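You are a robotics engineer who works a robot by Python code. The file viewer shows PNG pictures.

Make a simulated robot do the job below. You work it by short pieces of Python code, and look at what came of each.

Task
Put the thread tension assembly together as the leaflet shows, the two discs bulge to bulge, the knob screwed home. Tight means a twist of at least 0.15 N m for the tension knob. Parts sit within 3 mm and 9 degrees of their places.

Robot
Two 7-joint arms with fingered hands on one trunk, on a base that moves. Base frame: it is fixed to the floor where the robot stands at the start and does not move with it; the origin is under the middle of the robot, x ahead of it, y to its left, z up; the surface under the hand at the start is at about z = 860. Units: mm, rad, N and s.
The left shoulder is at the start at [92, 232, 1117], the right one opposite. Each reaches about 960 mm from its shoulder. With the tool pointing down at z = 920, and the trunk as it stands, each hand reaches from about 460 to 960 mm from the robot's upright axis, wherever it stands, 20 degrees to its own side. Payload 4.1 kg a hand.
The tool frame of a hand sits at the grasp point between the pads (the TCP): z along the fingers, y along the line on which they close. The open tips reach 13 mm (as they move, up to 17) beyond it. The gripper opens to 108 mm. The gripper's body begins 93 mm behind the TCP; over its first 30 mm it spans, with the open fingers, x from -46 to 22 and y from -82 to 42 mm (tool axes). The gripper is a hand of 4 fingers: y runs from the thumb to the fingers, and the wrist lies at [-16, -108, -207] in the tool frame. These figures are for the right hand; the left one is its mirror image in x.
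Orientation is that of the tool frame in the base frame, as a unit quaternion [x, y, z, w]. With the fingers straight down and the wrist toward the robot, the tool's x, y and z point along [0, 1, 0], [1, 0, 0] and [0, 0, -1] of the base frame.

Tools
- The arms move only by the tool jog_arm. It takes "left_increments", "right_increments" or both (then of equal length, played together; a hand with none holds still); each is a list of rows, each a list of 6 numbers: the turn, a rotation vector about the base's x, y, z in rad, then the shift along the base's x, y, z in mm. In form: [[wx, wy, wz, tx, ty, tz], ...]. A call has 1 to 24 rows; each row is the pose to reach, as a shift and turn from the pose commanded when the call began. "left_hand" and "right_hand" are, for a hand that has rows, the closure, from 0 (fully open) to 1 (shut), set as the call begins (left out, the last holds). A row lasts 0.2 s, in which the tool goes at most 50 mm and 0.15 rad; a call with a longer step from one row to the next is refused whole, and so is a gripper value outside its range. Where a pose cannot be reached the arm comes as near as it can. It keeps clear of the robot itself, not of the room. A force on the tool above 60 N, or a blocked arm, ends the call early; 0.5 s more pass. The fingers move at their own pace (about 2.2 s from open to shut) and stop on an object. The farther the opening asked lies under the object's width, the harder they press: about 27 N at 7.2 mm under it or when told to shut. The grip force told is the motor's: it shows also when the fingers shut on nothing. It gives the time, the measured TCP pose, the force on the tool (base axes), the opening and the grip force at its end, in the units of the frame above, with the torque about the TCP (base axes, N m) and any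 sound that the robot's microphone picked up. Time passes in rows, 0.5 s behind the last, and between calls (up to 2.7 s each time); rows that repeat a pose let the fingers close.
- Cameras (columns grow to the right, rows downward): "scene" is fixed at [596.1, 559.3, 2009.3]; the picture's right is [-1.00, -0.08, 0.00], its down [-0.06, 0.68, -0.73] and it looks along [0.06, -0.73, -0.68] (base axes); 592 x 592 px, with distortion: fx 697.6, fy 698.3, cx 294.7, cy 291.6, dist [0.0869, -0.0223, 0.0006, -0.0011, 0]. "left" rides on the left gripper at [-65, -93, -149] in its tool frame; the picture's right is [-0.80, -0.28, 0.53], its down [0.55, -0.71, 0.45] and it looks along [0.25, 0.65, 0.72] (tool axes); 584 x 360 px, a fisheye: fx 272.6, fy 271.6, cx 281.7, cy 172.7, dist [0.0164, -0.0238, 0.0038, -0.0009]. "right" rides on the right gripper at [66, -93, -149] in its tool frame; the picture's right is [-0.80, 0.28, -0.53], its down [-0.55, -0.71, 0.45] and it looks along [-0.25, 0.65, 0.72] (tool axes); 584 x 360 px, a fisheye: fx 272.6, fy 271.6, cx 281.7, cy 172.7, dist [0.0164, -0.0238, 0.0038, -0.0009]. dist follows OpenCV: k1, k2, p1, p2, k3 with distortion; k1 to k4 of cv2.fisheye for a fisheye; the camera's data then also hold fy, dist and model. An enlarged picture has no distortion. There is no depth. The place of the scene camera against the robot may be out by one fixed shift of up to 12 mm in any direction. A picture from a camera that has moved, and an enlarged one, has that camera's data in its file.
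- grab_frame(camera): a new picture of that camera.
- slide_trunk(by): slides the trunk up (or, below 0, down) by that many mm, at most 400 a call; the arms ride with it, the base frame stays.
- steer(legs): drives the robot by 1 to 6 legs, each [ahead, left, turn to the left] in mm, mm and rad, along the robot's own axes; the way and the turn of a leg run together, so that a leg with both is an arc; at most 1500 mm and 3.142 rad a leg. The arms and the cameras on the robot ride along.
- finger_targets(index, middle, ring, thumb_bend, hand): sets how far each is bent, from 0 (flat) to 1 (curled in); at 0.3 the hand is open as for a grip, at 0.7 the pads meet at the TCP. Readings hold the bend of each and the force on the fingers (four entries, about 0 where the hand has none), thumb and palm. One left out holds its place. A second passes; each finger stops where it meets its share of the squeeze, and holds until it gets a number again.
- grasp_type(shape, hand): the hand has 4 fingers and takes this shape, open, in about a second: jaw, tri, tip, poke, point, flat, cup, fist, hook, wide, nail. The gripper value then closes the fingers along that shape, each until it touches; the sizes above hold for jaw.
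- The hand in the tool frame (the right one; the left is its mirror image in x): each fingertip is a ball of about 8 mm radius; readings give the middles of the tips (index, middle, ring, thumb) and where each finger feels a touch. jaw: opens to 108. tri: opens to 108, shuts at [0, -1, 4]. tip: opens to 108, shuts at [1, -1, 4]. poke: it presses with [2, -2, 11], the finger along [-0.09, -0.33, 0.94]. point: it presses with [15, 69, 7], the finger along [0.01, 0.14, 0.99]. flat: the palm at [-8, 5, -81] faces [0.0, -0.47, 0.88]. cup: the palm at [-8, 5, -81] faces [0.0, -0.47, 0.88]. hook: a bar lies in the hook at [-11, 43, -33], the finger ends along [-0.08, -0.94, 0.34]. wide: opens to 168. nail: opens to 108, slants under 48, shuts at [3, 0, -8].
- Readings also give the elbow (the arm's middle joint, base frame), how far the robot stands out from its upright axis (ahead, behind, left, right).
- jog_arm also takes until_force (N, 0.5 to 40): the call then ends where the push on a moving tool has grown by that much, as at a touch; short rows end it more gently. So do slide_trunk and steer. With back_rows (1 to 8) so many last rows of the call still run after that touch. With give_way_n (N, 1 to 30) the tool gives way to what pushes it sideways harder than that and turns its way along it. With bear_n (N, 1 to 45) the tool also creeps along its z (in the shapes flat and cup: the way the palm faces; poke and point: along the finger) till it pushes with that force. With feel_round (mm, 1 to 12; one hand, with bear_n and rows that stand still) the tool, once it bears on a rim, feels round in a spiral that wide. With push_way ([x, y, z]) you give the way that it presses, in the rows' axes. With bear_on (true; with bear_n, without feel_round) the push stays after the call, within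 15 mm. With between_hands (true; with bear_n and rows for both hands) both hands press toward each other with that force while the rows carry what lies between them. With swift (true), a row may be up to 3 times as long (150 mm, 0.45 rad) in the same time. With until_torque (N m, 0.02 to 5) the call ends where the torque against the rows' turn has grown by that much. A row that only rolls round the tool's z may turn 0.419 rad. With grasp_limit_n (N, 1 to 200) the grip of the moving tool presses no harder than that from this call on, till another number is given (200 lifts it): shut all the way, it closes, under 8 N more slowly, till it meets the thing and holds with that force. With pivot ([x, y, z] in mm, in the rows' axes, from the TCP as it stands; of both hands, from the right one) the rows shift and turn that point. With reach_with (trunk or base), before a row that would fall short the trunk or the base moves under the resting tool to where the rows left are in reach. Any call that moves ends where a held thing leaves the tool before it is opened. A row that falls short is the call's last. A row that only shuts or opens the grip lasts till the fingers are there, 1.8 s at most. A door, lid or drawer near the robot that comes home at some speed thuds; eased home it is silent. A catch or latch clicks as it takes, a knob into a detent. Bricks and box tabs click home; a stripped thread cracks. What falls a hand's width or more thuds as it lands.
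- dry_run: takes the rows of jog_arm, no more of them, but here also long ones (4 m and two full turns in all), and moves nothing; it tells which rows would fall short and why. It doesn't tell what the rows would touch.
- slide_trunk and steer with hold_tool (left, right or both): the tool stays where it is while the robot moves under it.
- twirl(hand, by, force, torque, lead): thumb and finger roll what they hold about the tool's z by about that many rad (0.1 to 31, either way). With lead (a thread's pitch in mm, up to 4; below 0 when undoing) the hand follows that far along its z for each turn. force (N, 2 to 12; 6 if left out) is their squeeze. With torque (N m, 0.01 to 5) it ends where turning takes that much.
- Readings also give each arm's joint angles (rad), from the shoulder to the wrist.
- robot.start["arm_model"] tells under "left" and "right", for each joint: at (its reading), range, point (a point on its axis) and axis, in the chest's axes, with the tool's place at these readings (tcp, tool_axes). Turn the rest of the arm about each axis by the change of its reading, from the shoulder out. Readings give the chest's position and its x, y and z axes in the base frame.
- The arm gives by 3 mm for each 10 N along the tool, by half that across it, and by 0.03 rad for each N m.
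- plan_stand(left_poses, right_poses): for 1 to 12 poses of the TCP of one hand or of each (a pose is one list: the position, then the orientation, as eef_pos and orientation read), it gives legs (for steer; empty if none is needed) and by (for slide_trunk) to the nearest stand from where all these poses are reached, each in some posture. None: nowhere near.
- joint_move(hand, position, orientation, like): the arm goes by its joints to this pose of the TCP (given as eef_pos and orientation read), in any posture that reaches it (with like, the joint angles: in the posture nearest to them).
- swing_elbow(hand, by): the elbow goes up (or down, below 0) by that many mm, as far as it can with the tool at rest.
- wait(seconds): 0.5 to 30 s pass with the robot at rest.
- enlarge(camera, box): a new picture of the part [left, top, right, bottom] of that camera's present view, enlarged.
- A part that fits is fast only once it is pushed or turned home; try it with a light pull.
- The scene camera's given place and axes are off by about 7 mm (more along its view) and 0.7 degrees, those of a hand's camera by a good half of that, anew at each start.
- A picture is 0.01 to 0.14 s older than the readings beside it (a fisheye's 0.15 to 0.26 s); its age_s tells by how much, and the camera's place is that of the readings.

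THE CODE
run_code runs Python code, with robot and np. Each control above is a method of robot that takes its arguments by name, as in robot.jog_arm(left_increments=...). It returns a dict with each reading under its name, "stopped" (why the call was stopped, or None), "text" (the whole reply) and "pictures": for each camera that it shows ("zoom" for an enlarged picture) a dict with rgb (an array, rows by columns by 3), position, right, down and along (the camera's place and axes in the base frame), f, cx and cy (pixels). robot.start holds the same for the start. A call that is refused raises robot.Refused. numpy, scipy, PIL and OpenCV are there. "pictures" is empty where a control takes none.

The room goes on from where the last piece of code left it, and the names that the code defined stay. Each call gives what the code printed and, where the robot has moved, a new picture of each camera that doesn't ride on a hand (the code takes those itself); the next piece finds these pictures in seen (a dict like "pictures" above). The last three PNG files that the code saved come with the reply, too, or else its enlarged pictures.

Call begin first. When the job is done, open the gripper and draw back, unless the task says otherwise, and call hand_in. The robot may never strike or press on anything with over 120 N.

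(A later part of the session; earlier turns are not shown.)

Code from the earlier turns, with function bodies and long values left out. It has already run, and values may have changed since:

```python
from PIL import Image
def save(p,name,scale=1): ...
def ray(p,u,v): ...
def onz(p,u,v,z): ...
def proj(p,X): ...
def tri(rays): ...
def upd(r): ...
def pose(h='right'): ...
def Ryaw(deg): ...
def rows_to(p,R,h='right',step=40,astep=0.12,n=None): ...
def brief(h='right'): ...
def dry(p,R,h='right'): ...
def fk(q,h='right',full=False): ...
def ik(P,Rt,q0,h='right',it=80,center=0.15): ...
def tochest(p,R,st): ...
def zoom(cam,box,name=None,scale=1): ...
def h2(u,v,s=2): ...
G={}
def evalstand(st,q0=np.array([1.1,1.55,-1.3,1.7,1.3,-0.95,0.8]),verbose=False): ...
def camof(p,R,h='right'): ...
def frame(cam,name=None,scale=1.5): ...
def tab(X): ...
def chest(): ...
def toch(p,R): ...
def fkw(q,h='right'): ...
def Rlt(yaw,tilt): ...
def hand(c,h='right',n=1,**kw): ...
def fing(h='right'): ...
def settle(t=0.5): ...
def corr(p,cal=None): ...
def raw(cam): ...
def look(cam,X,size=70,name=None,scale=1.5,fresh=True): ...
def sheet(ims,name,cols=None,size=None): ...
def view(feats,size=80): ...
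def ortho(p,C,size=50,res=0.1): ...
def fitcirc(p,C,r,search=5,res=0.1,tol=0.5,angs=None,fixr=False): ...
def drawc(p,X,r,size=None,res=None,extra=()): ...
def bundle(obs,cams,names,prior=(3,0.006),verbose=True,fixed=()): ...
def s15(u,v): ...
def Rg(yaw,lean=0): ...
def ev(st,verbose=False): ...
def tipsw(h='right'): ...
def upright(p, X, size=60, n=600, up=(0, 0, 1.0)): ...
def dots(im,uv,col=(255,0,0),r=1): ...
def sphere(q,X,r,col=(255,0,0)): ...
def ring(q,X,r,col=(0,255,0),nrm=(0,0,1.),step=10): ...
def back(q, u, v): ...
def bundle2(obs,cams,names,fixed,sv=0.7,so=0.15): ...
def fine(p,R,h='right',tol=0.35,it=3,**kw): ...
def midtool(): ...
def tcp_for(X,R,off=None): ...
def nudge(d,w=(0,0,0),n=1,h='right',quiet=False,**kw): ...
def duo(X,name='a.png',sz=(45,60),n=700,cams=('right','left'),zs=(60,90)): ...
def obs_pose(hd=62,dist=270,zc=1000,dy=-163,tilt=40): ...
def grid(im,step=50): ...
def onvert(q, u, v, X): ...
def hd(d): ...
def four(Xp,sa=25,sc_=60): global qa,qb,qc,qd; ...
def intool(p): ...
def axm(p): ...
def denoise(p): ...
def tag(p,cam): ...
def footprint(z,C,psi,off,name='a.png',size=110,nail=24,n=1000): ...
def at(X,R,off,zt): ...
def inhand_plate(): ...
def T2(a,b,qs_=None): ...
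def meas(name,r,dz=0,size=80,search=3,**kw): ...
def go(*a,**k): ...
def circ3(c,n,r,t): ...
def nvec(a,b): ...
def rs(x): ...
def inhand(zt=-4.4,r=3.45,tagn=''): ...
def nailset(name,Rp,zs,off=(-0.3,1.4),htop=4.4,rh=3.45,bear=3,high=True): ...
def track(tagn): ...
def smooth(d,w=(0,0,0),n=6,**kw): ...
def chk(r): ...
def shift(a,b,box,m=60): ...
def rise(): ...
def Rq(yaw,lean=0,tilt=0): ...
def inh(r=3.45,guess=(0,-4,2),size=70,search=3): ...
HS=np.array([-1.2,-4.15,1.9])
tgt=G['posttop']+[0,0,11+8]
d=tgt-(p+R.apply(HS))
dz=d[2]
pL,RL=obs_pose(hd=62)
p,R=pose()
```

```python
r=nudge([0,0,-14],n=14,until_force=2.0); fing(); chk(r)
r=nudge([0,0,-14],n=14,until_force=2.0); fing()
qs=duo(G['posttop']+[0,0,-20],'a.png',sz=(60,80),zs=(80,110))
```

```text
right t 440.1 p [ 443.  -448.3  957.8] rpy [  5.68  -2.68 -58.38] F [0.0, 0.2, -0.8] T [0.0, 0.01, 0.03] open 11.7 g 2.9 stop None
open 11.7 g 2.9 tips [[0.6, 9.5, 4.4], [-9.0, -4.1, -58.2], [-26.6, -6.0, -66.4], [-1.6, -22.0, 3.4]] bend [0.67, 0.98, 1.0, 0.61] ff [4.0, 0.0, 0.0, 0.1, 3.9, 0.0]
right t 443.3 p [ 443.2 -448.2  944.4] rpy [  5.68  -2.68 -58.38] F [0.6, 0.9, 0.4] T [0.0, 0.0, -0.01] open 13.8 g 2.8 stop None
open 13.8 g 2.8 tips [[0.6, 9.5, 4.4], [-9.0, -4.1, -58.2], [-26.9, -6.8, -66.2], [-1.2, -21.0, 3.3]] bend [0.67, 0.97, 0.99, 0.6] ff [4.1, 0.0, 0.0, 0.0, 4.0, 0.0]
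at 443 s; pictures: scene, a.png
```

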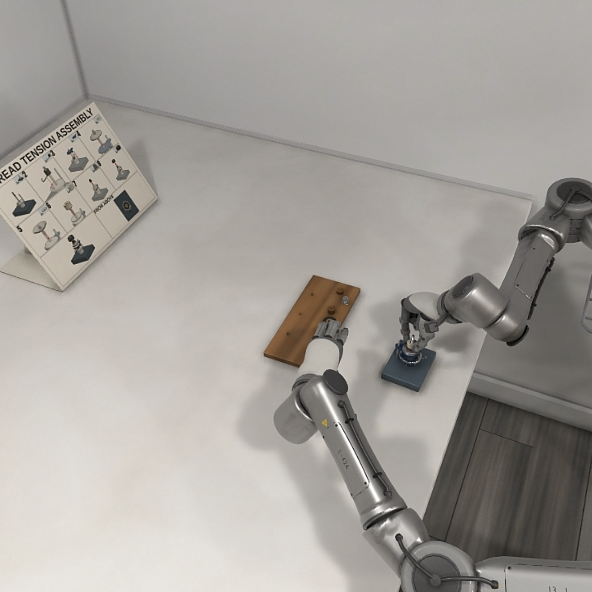

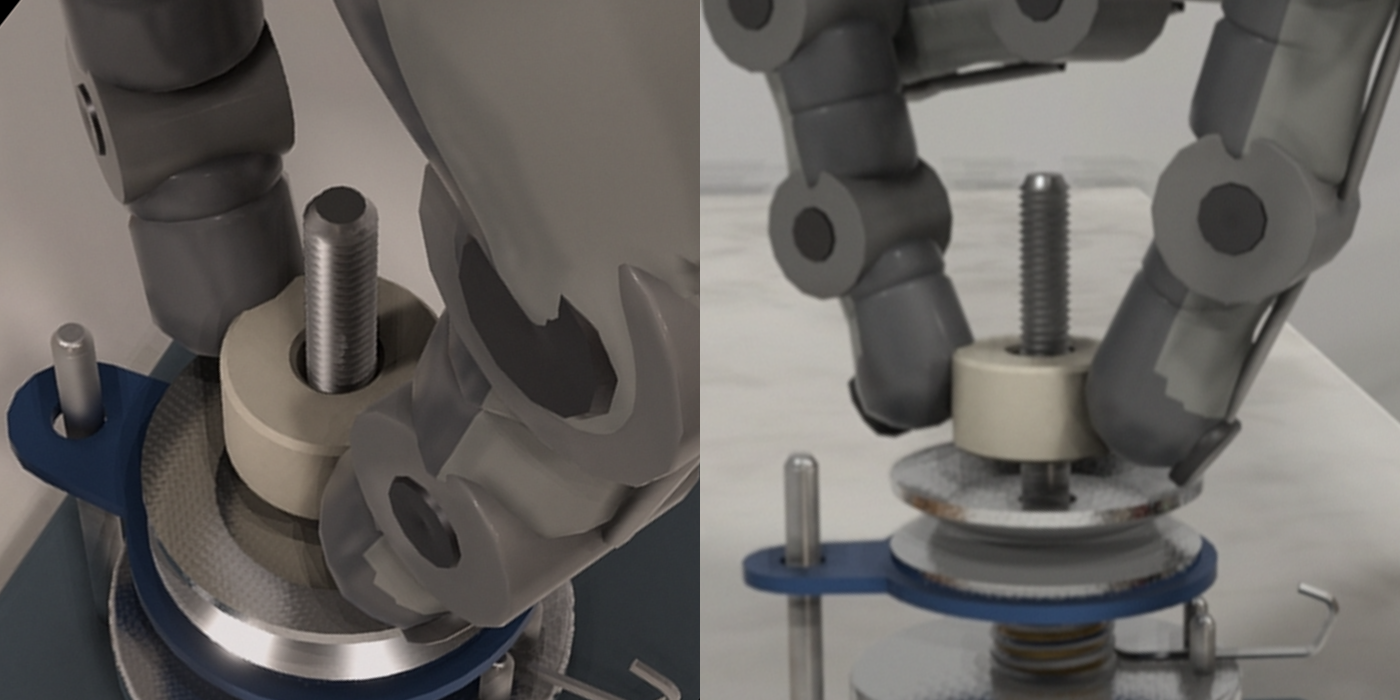

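```python
hand(0.70,n=3); settle(); fing(); brief()
qs=duo(G['posttop']+[0,0,-20],'b.png',sz=(60,80),zs=(80,110))
r=nudge([0,0,15],n=8,until_force=3); chk(r)
r=nudge([0,0,50],n=10,until_force=4); chk(r)
qs=duo(G['posttop']+[0,0,-20],'a.png',sz=(80,80),zs=(100,110))
```

```text
open 33.8 g 0.0 tips [[0.4, 24.1, 5.0], [-8.8, -3.7, -51.1], [-26.8, -8.0, -60.5], [-2.4, -25.7, 2.9]] bend [0.57, 0.93, 0.95, 0.57] ff [0.1, 0.1, 0.0, 0.0, 0.0, 0.1]
right t 445.5 p [ 443.2 -448.2  944.4] rpy [  5.68  -2.68 -58.38] F [0.0, 0.0, 0.2] T [0.02, 0.01, -0.05] open 33.8 g 0.0 stop None
right t 447.6 p [ 442.8 -449.1  959.2] rpy [  5.68  -2.68 -58.38] F [0.1, 1.2, -0.1] T [0.04, 0.01, 0.01] open 33.8 g 0.0 stop None
right t 450.0 p [ 442.2 -450.4 1010.1] rpy [  5.79  -2.71 -58.39] F [0.7, 0.6, -0.8] T [0.0, 0.04, -0.01] open 33.8 g 0.0 stop None
at 450 s; pictures: scene, b.png, a.png
```

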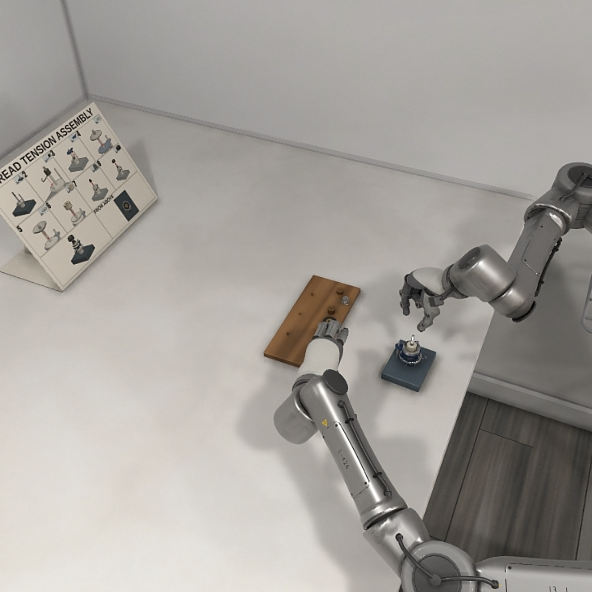

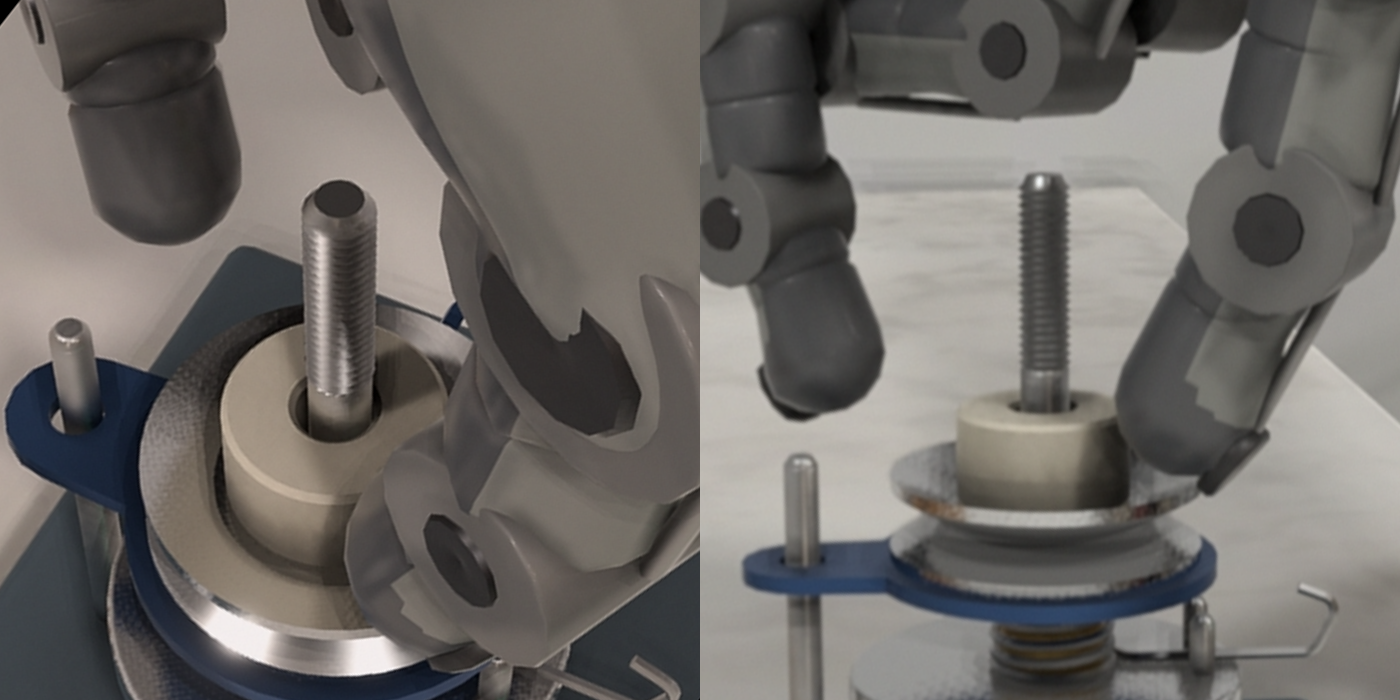

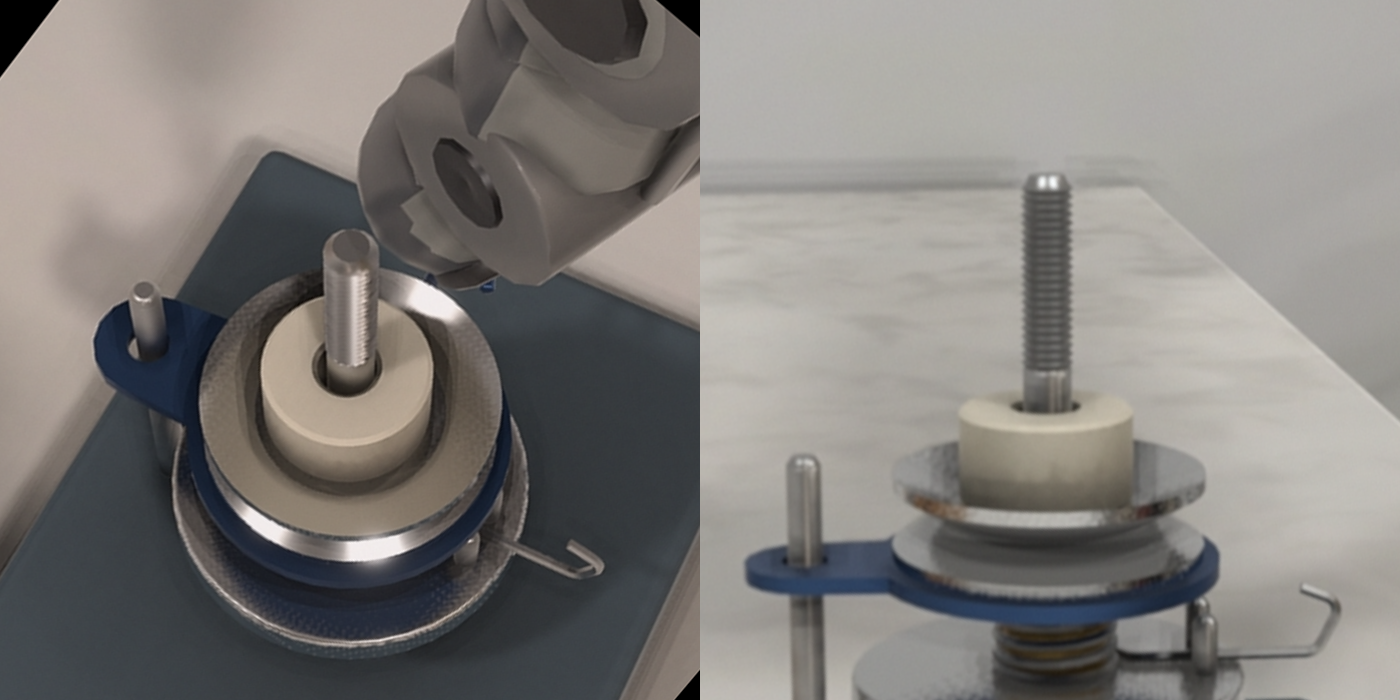

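```python
go((690,-280,975),Rlt(-92,36),'left')
R=Rq(-45,0,2.5)
pt=at(G['cone'],R,(0,0),1005)
go(pt,R); pt[2]=940; go(pt,R); settle()
C=np.array([576,-629,883.])
qs=duo(C,'a.png',sz=(60,70),zs=(80,100))
Image.fromarray(ortho(look('right',np.array([585,-625,875.]),150),np.array([585,-625,874.5]),130,0.15)).save('b.png')
```

```text
left t 452.0 p [ 691.9 -280.   975.9] rpy [ -0.02 -36.   -92.16] F [0.4, -0.8, 0.2] T [0.0, -0.01, 0.01] open 107.8 g 0.0 stop None
right t 453.7 p [ 570.5 -623.4 1005.7] rpy [ -0.07  -1.96 -44.71] F [-0.8, -0.6, 0.7] T [-0.04, -0.02, -0.03] open 34.3 g 0.0 stop None
right t 454.7 p [ 578.6 -626.4  939.2] rpy [ -0.1   -2.94 -44.82] F [0.3, 0.3, -0.1] T [0.03, 0.02, 0.0] open 34.3 g 0.1 stop None
at 455 s; pictures: scene, a.png, b.png
```

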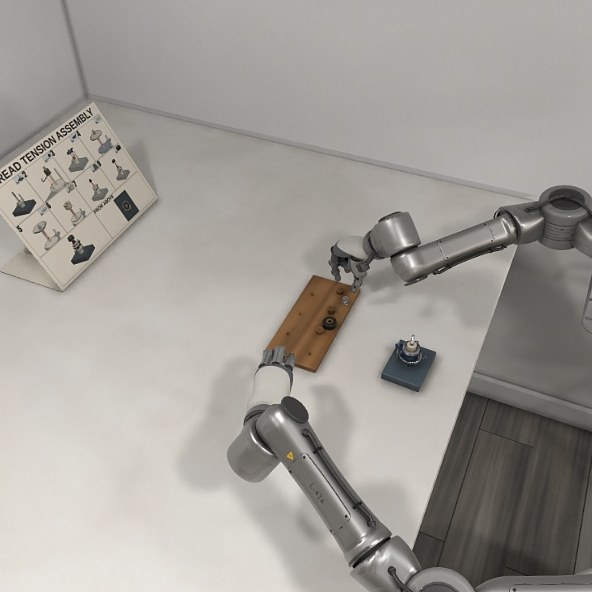

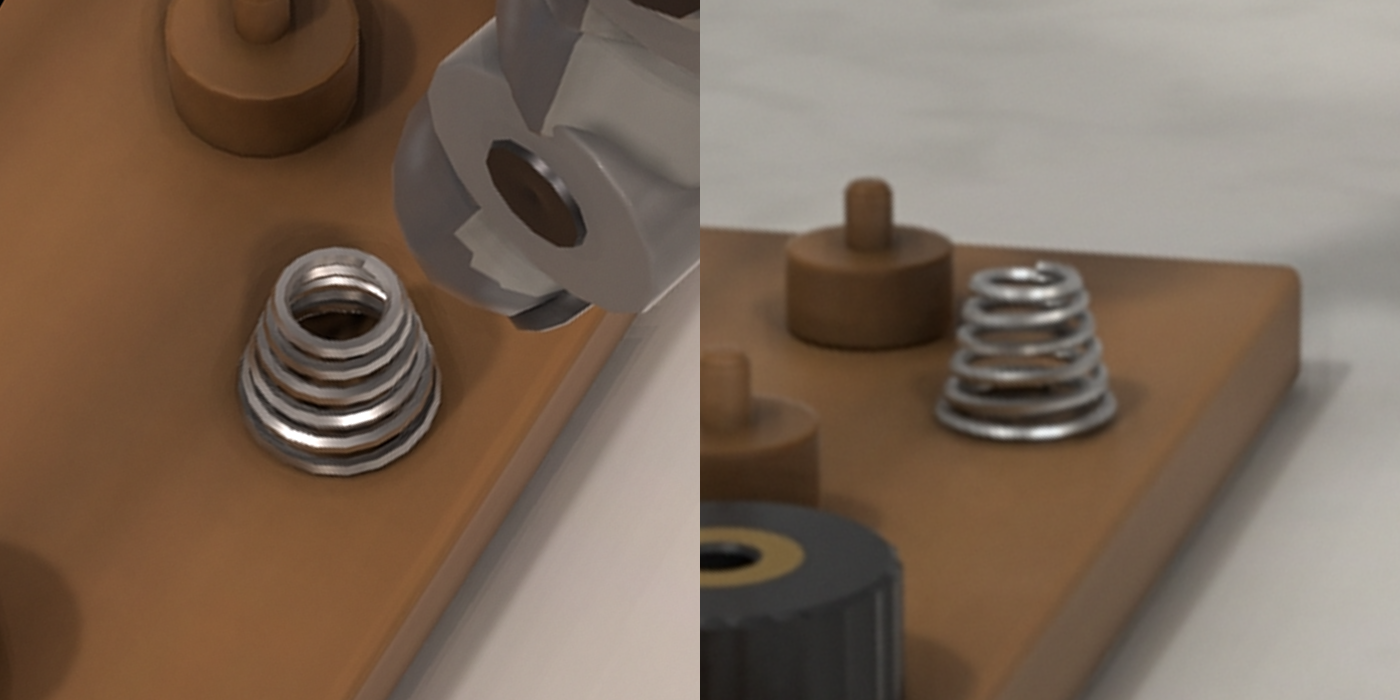

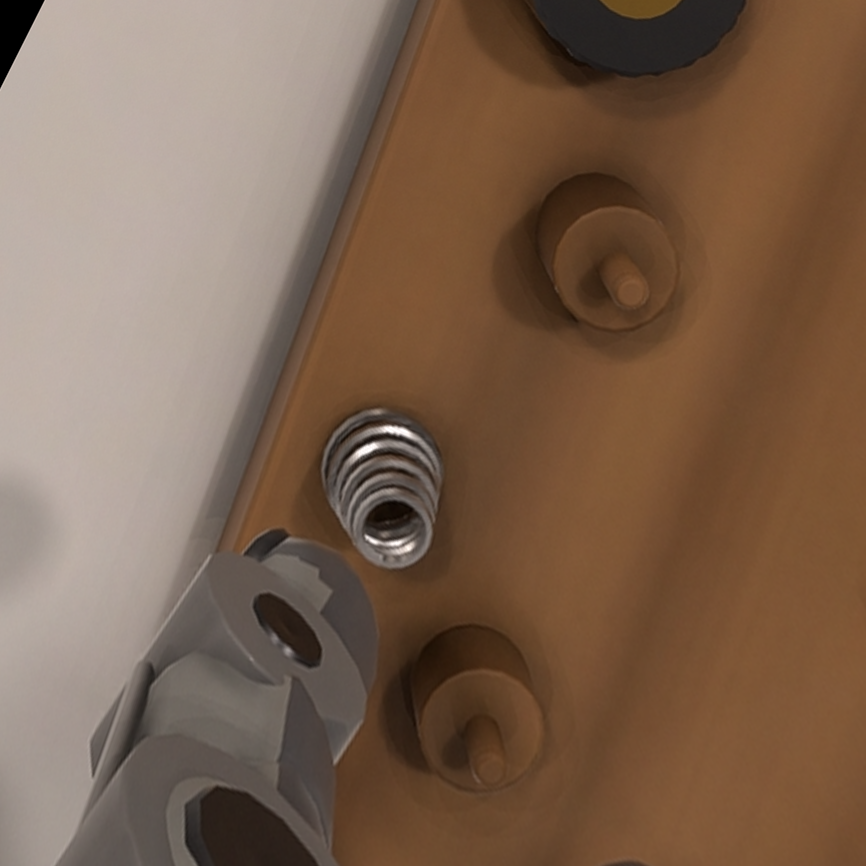

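```python
G['cone']=np.array([577.6,-630.3,890.])
hand(0.74,n=2); 
R=Rq(-20,0,2.5)
pt=tcp_for(G['cone']+[0,0,12],R,np.array([-0.3,-0.4,3.9]))
p,Rc=pose(); chk(smooth(np.r_[(pt-p)[:2],0],(R*Rc.inv()).as_rotvec(),n=8))
p,Rc=pose(); chk(smooth(pt-p,(R*Rc.inv()).as_rotvec(),n=8)); settle(); brief(); fing()
C=G['cone']-[0,0,7]
qs=duo(C,'a.png',sz=(60,70),zs=(80,100))
z=qs[0]['src']
fb=fitcirc(z,np.array([577.6,-630.3,875.3]),8.9,search=2.5,tol=0.7); ft=fitcirc(z,G['cone'],5.4,search=2.5,tol=0.7)
print(fb['X'],fb['r'],fb['q'],ft['X'],ft['r'],ft['q']); print(tipsw()[[0,3]])
```

```text
right t 460.7 p [ 578.3 -629.8  906.6] rpy [  0.26  -2.42 -19.8 ] F [-0.8, -0.5, -0.5] T [-0.01, 0.0, -0.01] open 28.8 g 0.1 stop None
open 28.8 g 0.1 tips [[1.0, 21.7, 3.9], [-9.0, -3.9, -50.9], [-26.9, -7.9, -60.4], [-1.0, -21.9, 3.5]] bend [0.59, 0.93, 0.95, 0.6] ff [0.0, 0.1, 0.0, 0.0, 0.0, 0.0]
[ 577.84 -631.6   875.3 ] 8.777308694070332 0.36666666666666664 [ 575.86 -628.62  890.  ] 5.576940897732826 0.6333333333333333
[[ 599.2  -636.24  903.63]
 [ 557.52 -623.37  902.17]]
at 461 s; pictures: scene, a.png
```

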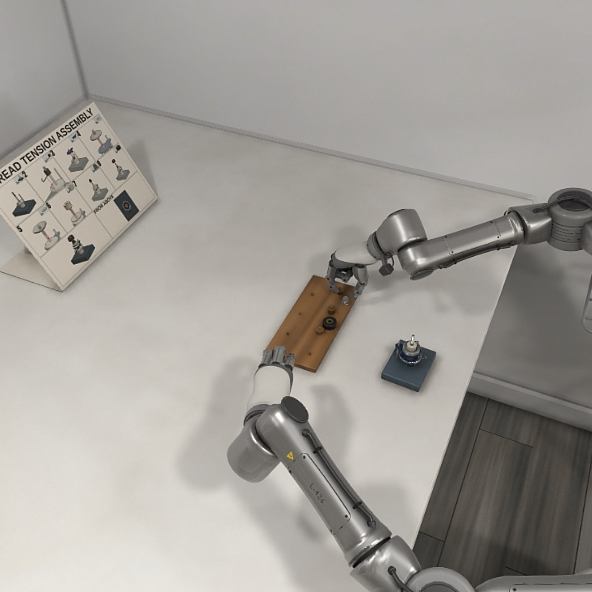

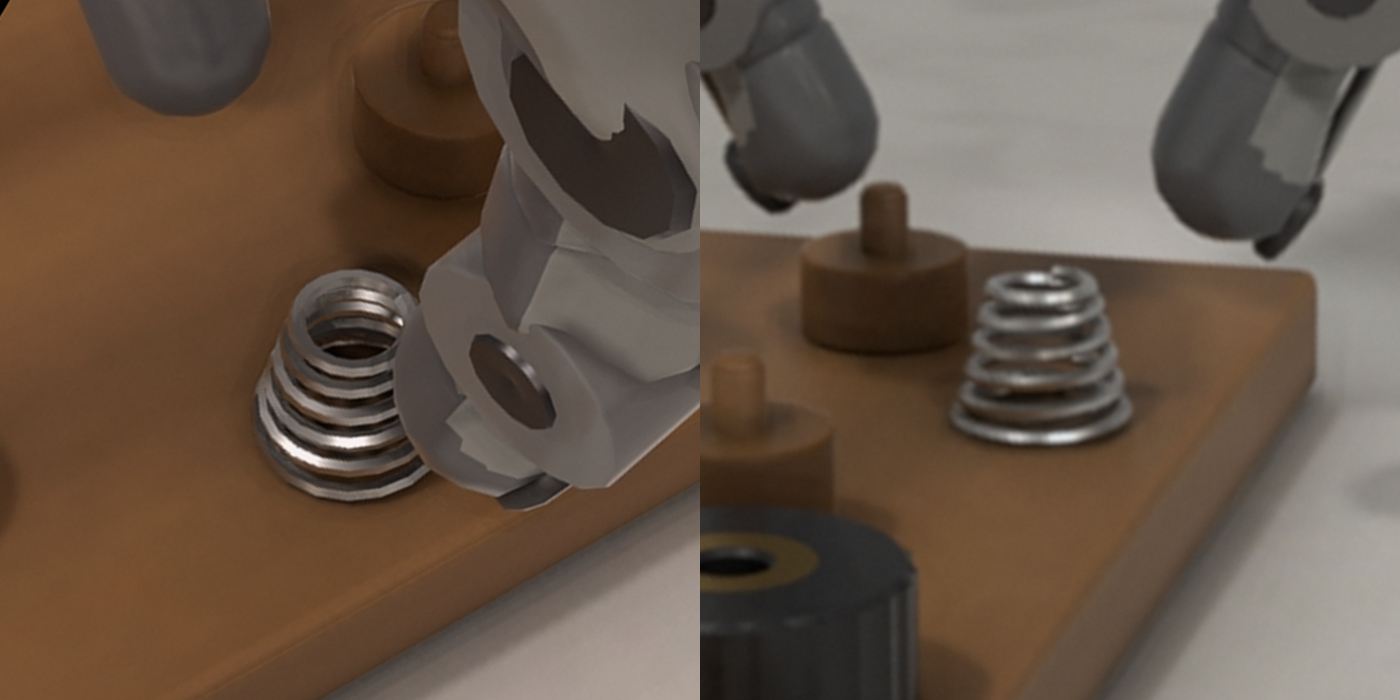

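```python
print(T2((354,321),(344,285))); print(T2((353,418),(342,415)))
im=ortho(qs[0]['src'],np.array([577,-630,875.3]),40,0.05); im2=ortho(qs[0]['src'],np.array([577,-630,889.]),40,0.05)
Image.fromarray(np.hstack([im,im2])).save('a.png')
print(proj(qs[1],np.array([[577,-630,875.3],[577,-630,889]])), qs[1]['position'])
```

```text
(array([ 577.34, -629.7 ,  889.31]), 1.04)
(array([ 577.4 , -629.48,  875.71]), 1.21)
[[355.75 423.46]
 [355.8  292.68]] [ 631.4  -114.1  1044.01]
at 461 s; pictures: a.png
```

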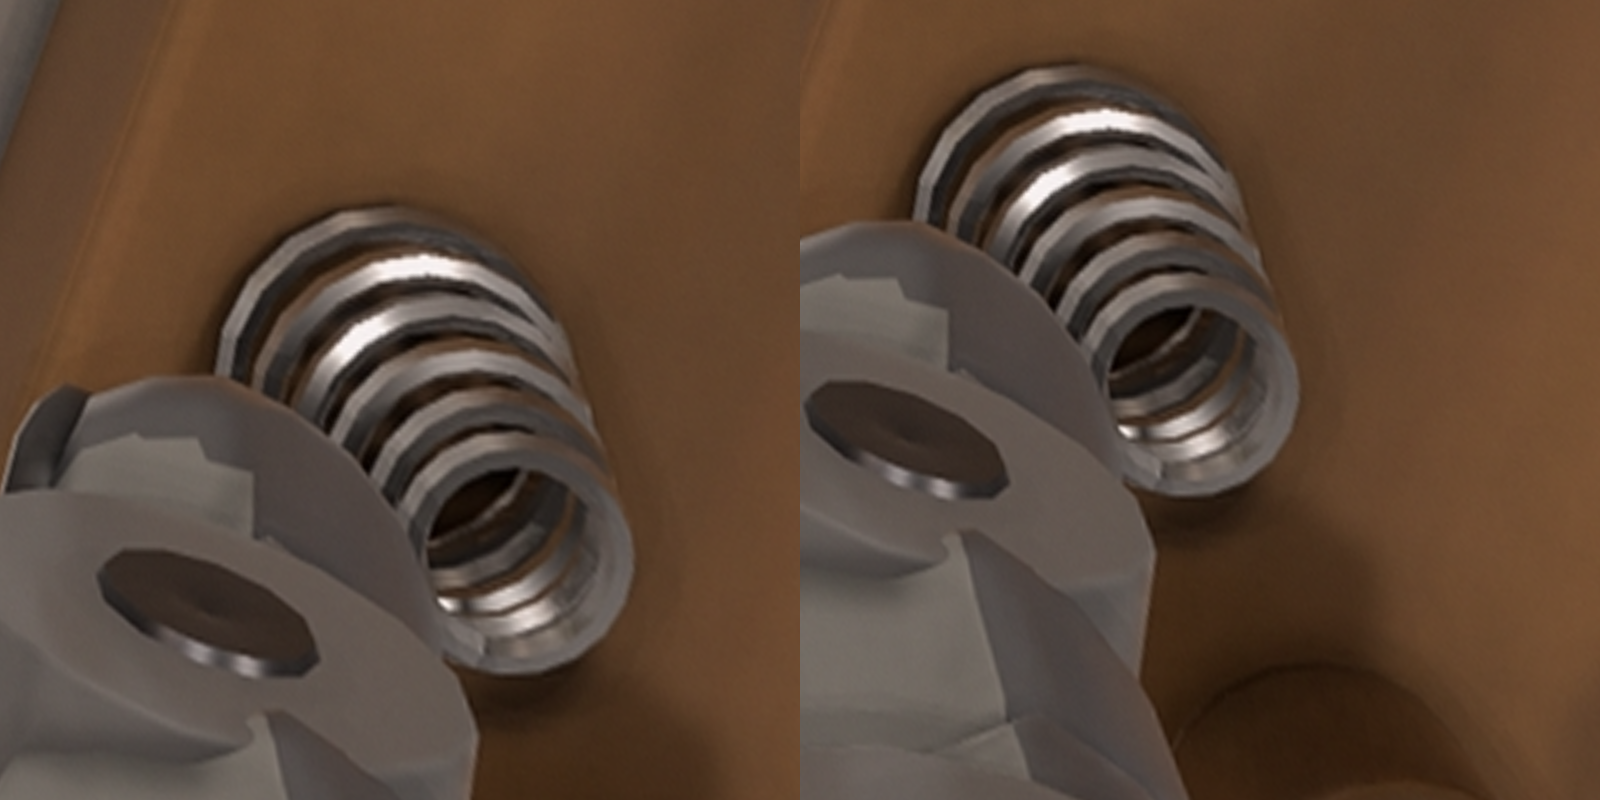

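```python
r=nudge([-1.7,0.5,-17.8],n=12,until_force=2.5); settle(); brief(); print(tipsw()[[0,3]])
C=np.array([576.6,-629.3,883])
qs=duo(C,'a.png',sz=(60,70),zs=(80,100))
def conetop(z,C,r=5.5):
    f=fitcirc(z,C,r,search=2.0,tol=0.6); p,R=pose(); print('top',f['X'],round(f['r'],2),round(f['q'],2),'tool',R.inv().apply(f['X']-p)); return f
f=conetop(qs[0]['src'],np.array([576.6,-629.3,889.2])); fing()
```

```text
right t 463.6 p [ 577.9 -628.2  889.2] rpy [  0.26  -2.42 -19.8 ] F [0.2, 0.6, 0.0] T [-0.04, -0.02, 0.02] open 28.8 g 0.1 stop None
right t 464.1 p [ 577.7 -628.3  889.1] rpy [  0.26  -2.42 -19.8 ] F [0.3, 0.5, -0.5] T [0.01, 0.0, -0.01] open 28.8 g 0.1 stop None
[[ 598.6  -634.74  886.13]
 [ 556.92 -621.87  884.67]]
top [ 577.83 -628.39  889.2 ] 5.63 0.88 tool [-0.04  0.16 -0.09]
open 28.8 g 0.1 tips [[1.0, 21.7, 3.9], [-9.0, -3.9, -50.9], [-26.9, -7.9, -60.4], [-1.0, -21.9, 3.5]] bend [0.59, 0.93, 0.95, 0.6] ff [0.1, 0.1, 0.1, 0.1, 0.1, 0.0]
at 464 s; pictures: scene, a.png
```

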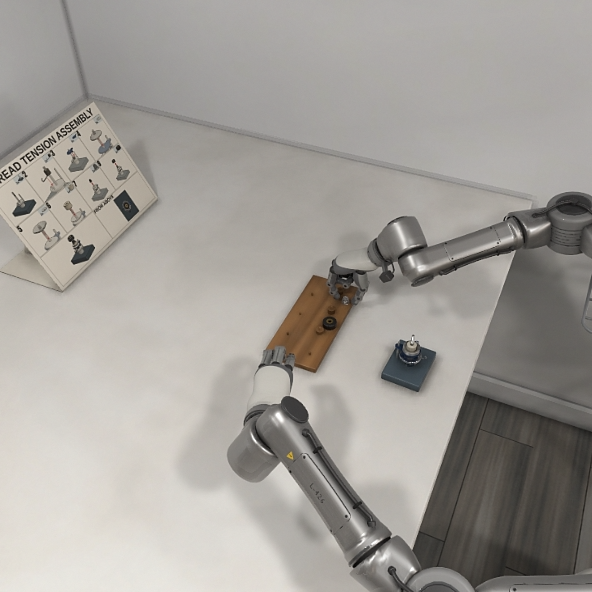

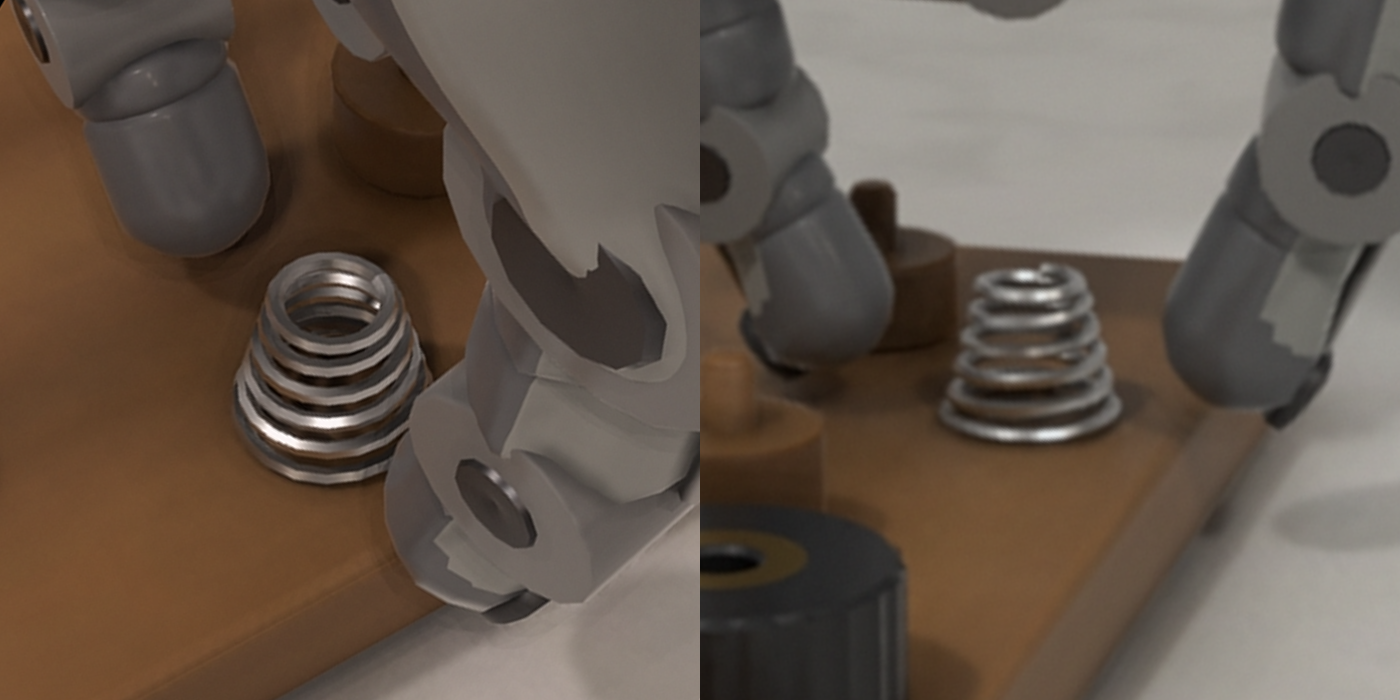

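```python
hand(1.0,n=8,grasp_limit_n=5); settle(); brief(); fing()
qs=duo(C,'a.png',sz=(60,70),zs=(80,100))
f=conetop(qs[0]['src'],np.array([577.8,-628.4,889.2]))
```

```text
right t 466.8 p [ 577.7 -628.2  889.2] rpy [  0.26  -2.42 -19.8 ] F [-0.5, 0.1, -0.1] T [-0.02, 0.01, 0.0] open 0.0 g 5.1 stop None
open 0.0 g 5.1 tips [[2.0, 5.5, 4.4], [-8.9, -3.4, -55.2], [-26.8, -7.3, -63.0], [1.1, -7.2, 3.1]] bend [0.7, 0.95, 0.97, 0.7] ff [0.0, 0.1, 0.1, 0.1, 0.0, 0.1]
top [ 579.35 -629.15  889.2 ] 5.33 0.3 tool [-0.34  1.88  0.08]
at 467 s; pictures: scene, a.png
```

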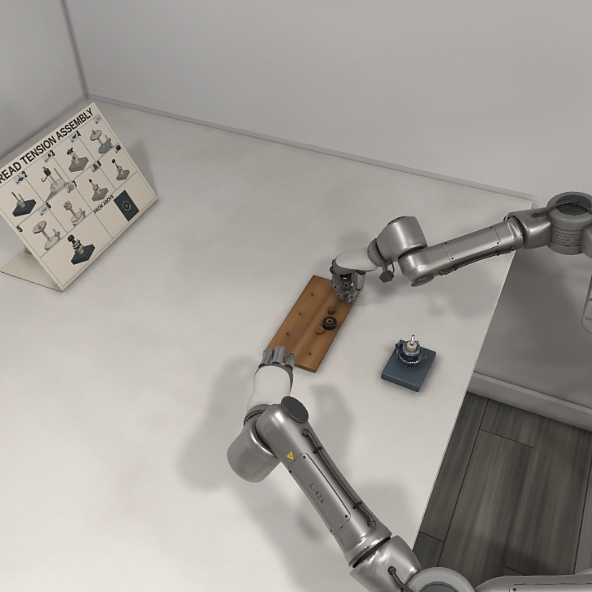

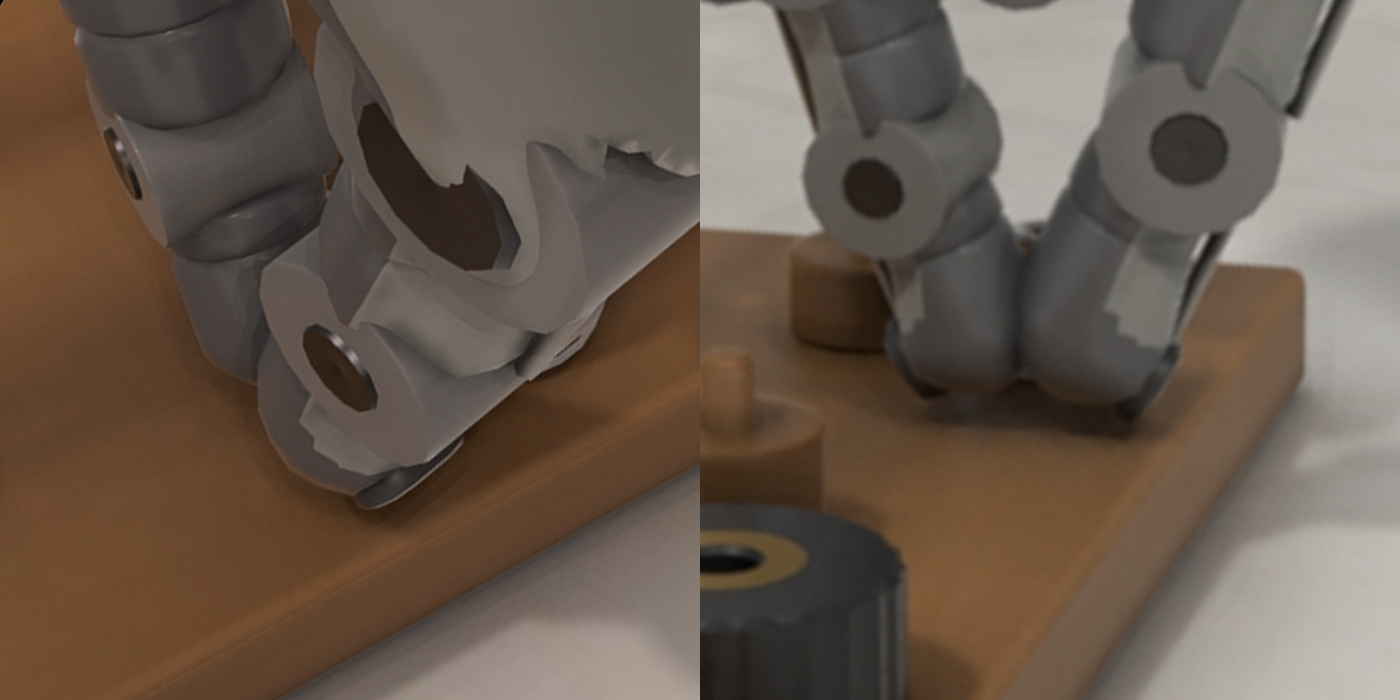

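```python
p,R=pose(); d=3*R.apply([1,0,0]); d[2]=2
nudge(d,n=3)
r=nudge([0,0,35],n=8,until_force=3); hand(0.6,n=4); settle()
qs=duo(C+[-4,-12,0],'a.png',sz=(80,70),zs=(110,100))
Image.fromarray(ortho(qs[0]['src'],np.array([575,-640,875.3]),90,0.1)).save('b.png')
```

```text
right t 467.8 p [ 577.6 -624.5  892.7] rpy [  0.26  -2.42 -19.8 ] F [0.3, 1.0, 0.3] T [0.04, -0.01, 0.01] open 0.0 g 5.2 stop None
right t 469.8 p [ 576.4 -626.3  926. ] rpy [  0.26  -2.42 -19.8 ] F [0.3, -0.2, 0.1] T [0.02, -0.01, -0.01] open 0.0 g 5.3 stop None
at 472 s; pictures: scene, a.png, b.png
```

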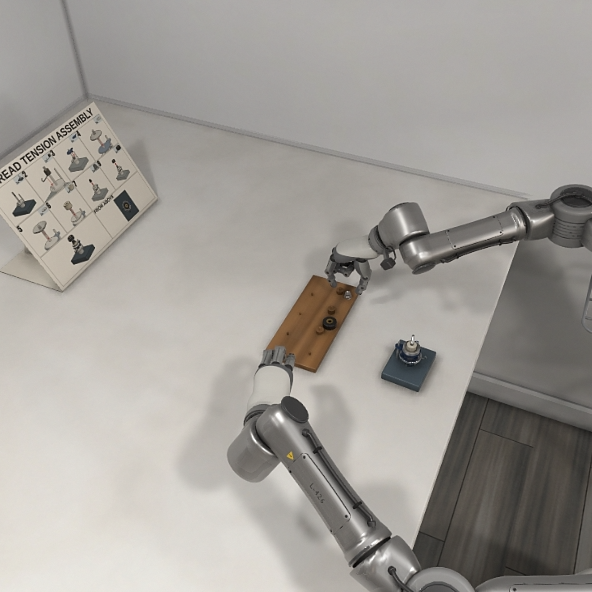

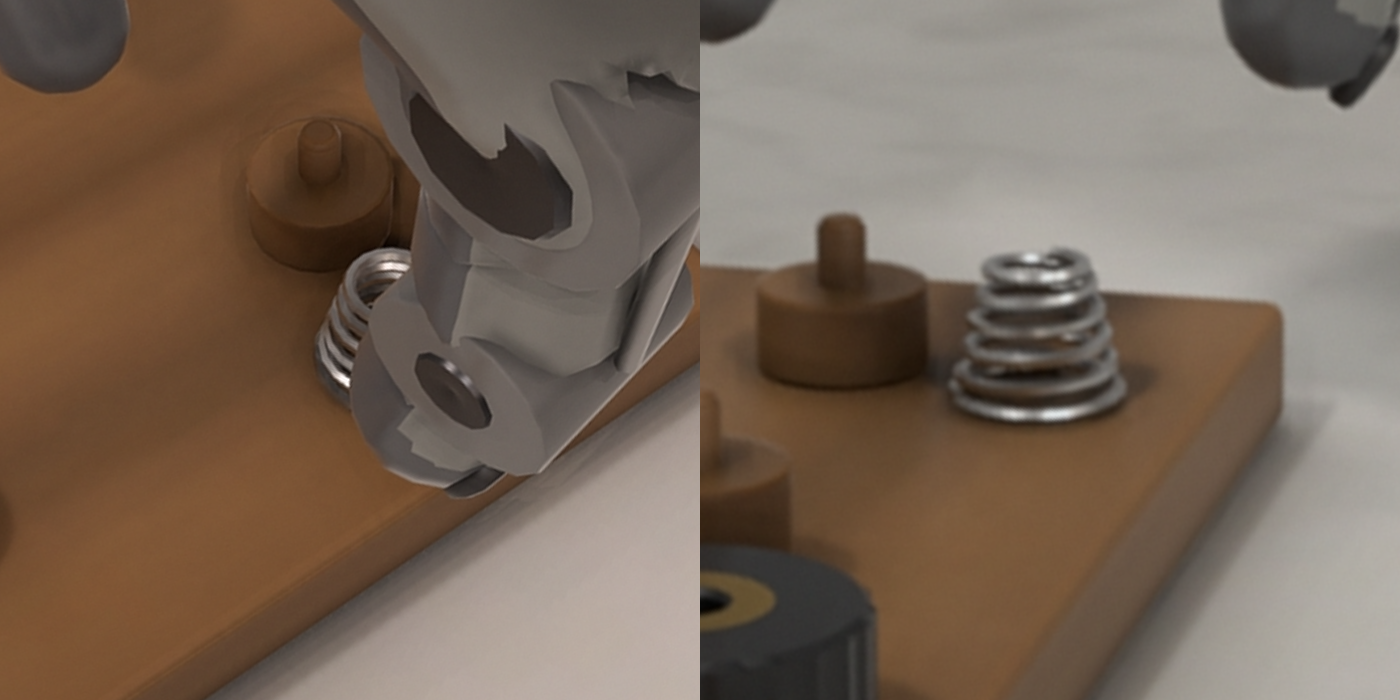

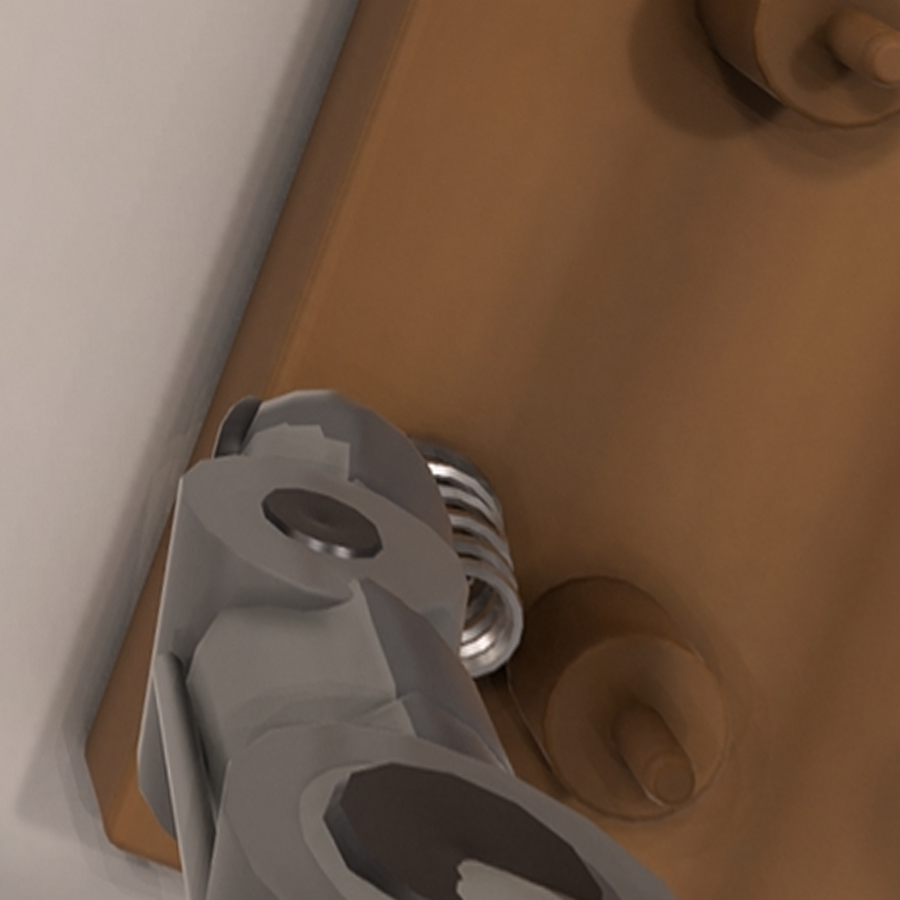

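```python
G['cone']=np.array([571.5,-648,889.2])
for yaw in (20,30,40,50,60,70):
    R=Rq(yaw,0,1.5); pt=tcp_for(G['cone']+[0,0,-4],R,np.array([0.5,-0.4,3.9]))
    rows=rows_to(pt,R,'right',40,0.12,None)
    print(yaw, robot.dry_run(right_increments=rows[:24])['text'][:200])
```

```text
20 every row is in reach
right fingertips at the last pose, as now bent (base frame): [[600.0, -639.0, 886.0], [571.0, -659.0, 941.0], [573.0, -677.0, 950.0], [546.0, -661.0, 886.0]]
30 every row is in reach
right fingertips at the last pose, as now bent (base frame): [[598.0, -634.0, 886.0], [573.0, -659.0, 941.0], [578.0, -677.0, 950.0], [548.0, -665.0, 886.0]]
40 every row is in reach
right fingertips at the last pose, as now bent (base frame): [[595.0, -630.0, 886.0], [575.0, -659.0, 941.0], [583.0, -675.0, 950.0], [551.0, -669.0, 886.0]]
50 right hand would fall short: row 11 (row 11: the arm is stretched; short by 3.0 mm and 0.07 rad; no clear posture reaches the last pose from here; it does with the base 100.0 mm ahead and 0.0 to the l
60 right hand would fall short: row 11, 12 (row 11: the arm is stretched; short by 4.0 mm and 0.122 rad; no clear posture reaches the last pose from here; it does with the base 100.0 mm ahead and 0.0 to 
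70 right hand would fall short: row 11, 12, 13, 14 (row 11: the arm is stretched; short by 3.0 mm and 0.052 rad; no clear posture reaches the last pose from here; it does with the base 200.0 mm ahead and
at 472 s; pictures: scene
```

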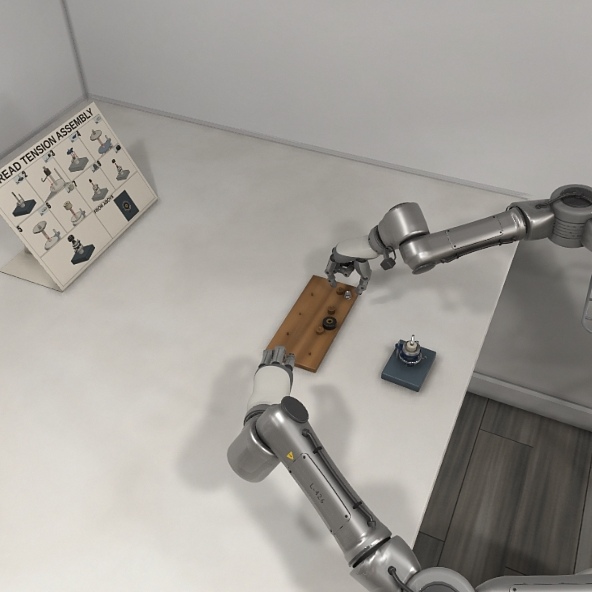

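```python
hand(0.74,n=3)
R=Rq(35,0,1.5); pt=tcp_for(G['cone']+[0,0,30],R,np.array([0.5,-0.4,3.9]))
go(pt,R,astep=0.08); settle()
p,Rc=pose(); pt[2]-=16; chk(smooth(pt-p,(R*Rc.inv()).as_rotvec(),n=5)); settle(); brief(); fing()
C=G['cone']-[0,0,6]
qs=duo(C,'a.png',sz=(70,70),zs=(90,100))
f=conetop(qs[0]['src'],G['cone'])
Image.fromarray(ortho(qs[0]['src'],np.array([575,-648,875.3]),70,0.08)).save('b.png')
```

```text
right t 476.6 p [ 573.7 -646.9  922.8] rpy [ 0.08 -1.64 34.72] F [0.5, -0.1, -0.1] T [-0.01, 0.01, 0.0] open 27.9 g 0.1 stop None
right t 478.9 p [ 571.7 -649.6  907.3] rpy [-0.03 -1.44 35.23] F [-0.9, -0.3, 1.1] T [-0.01, 0.01, -0.01] open 27.9 g 0.1 stop None
open 27.9 g 0.1 tips [[0.8, 22.4, 5.4], [-9.1, -4.0, -50.6], [-26.6, -7.3, -60.7], [-0.8, -23.1, 3.0]] bend [0.58, 0.93, 0.95, 0.59] ff [0.0, 0.0, 0.0, 0.0, 0.1, 0.1]
top [ 569.71 -648.22  889.2 ] 5.65 0.29 tool [ 2.28 -1.28 18.07]
at 479 s; pictures: scene, a.png, b.png
```

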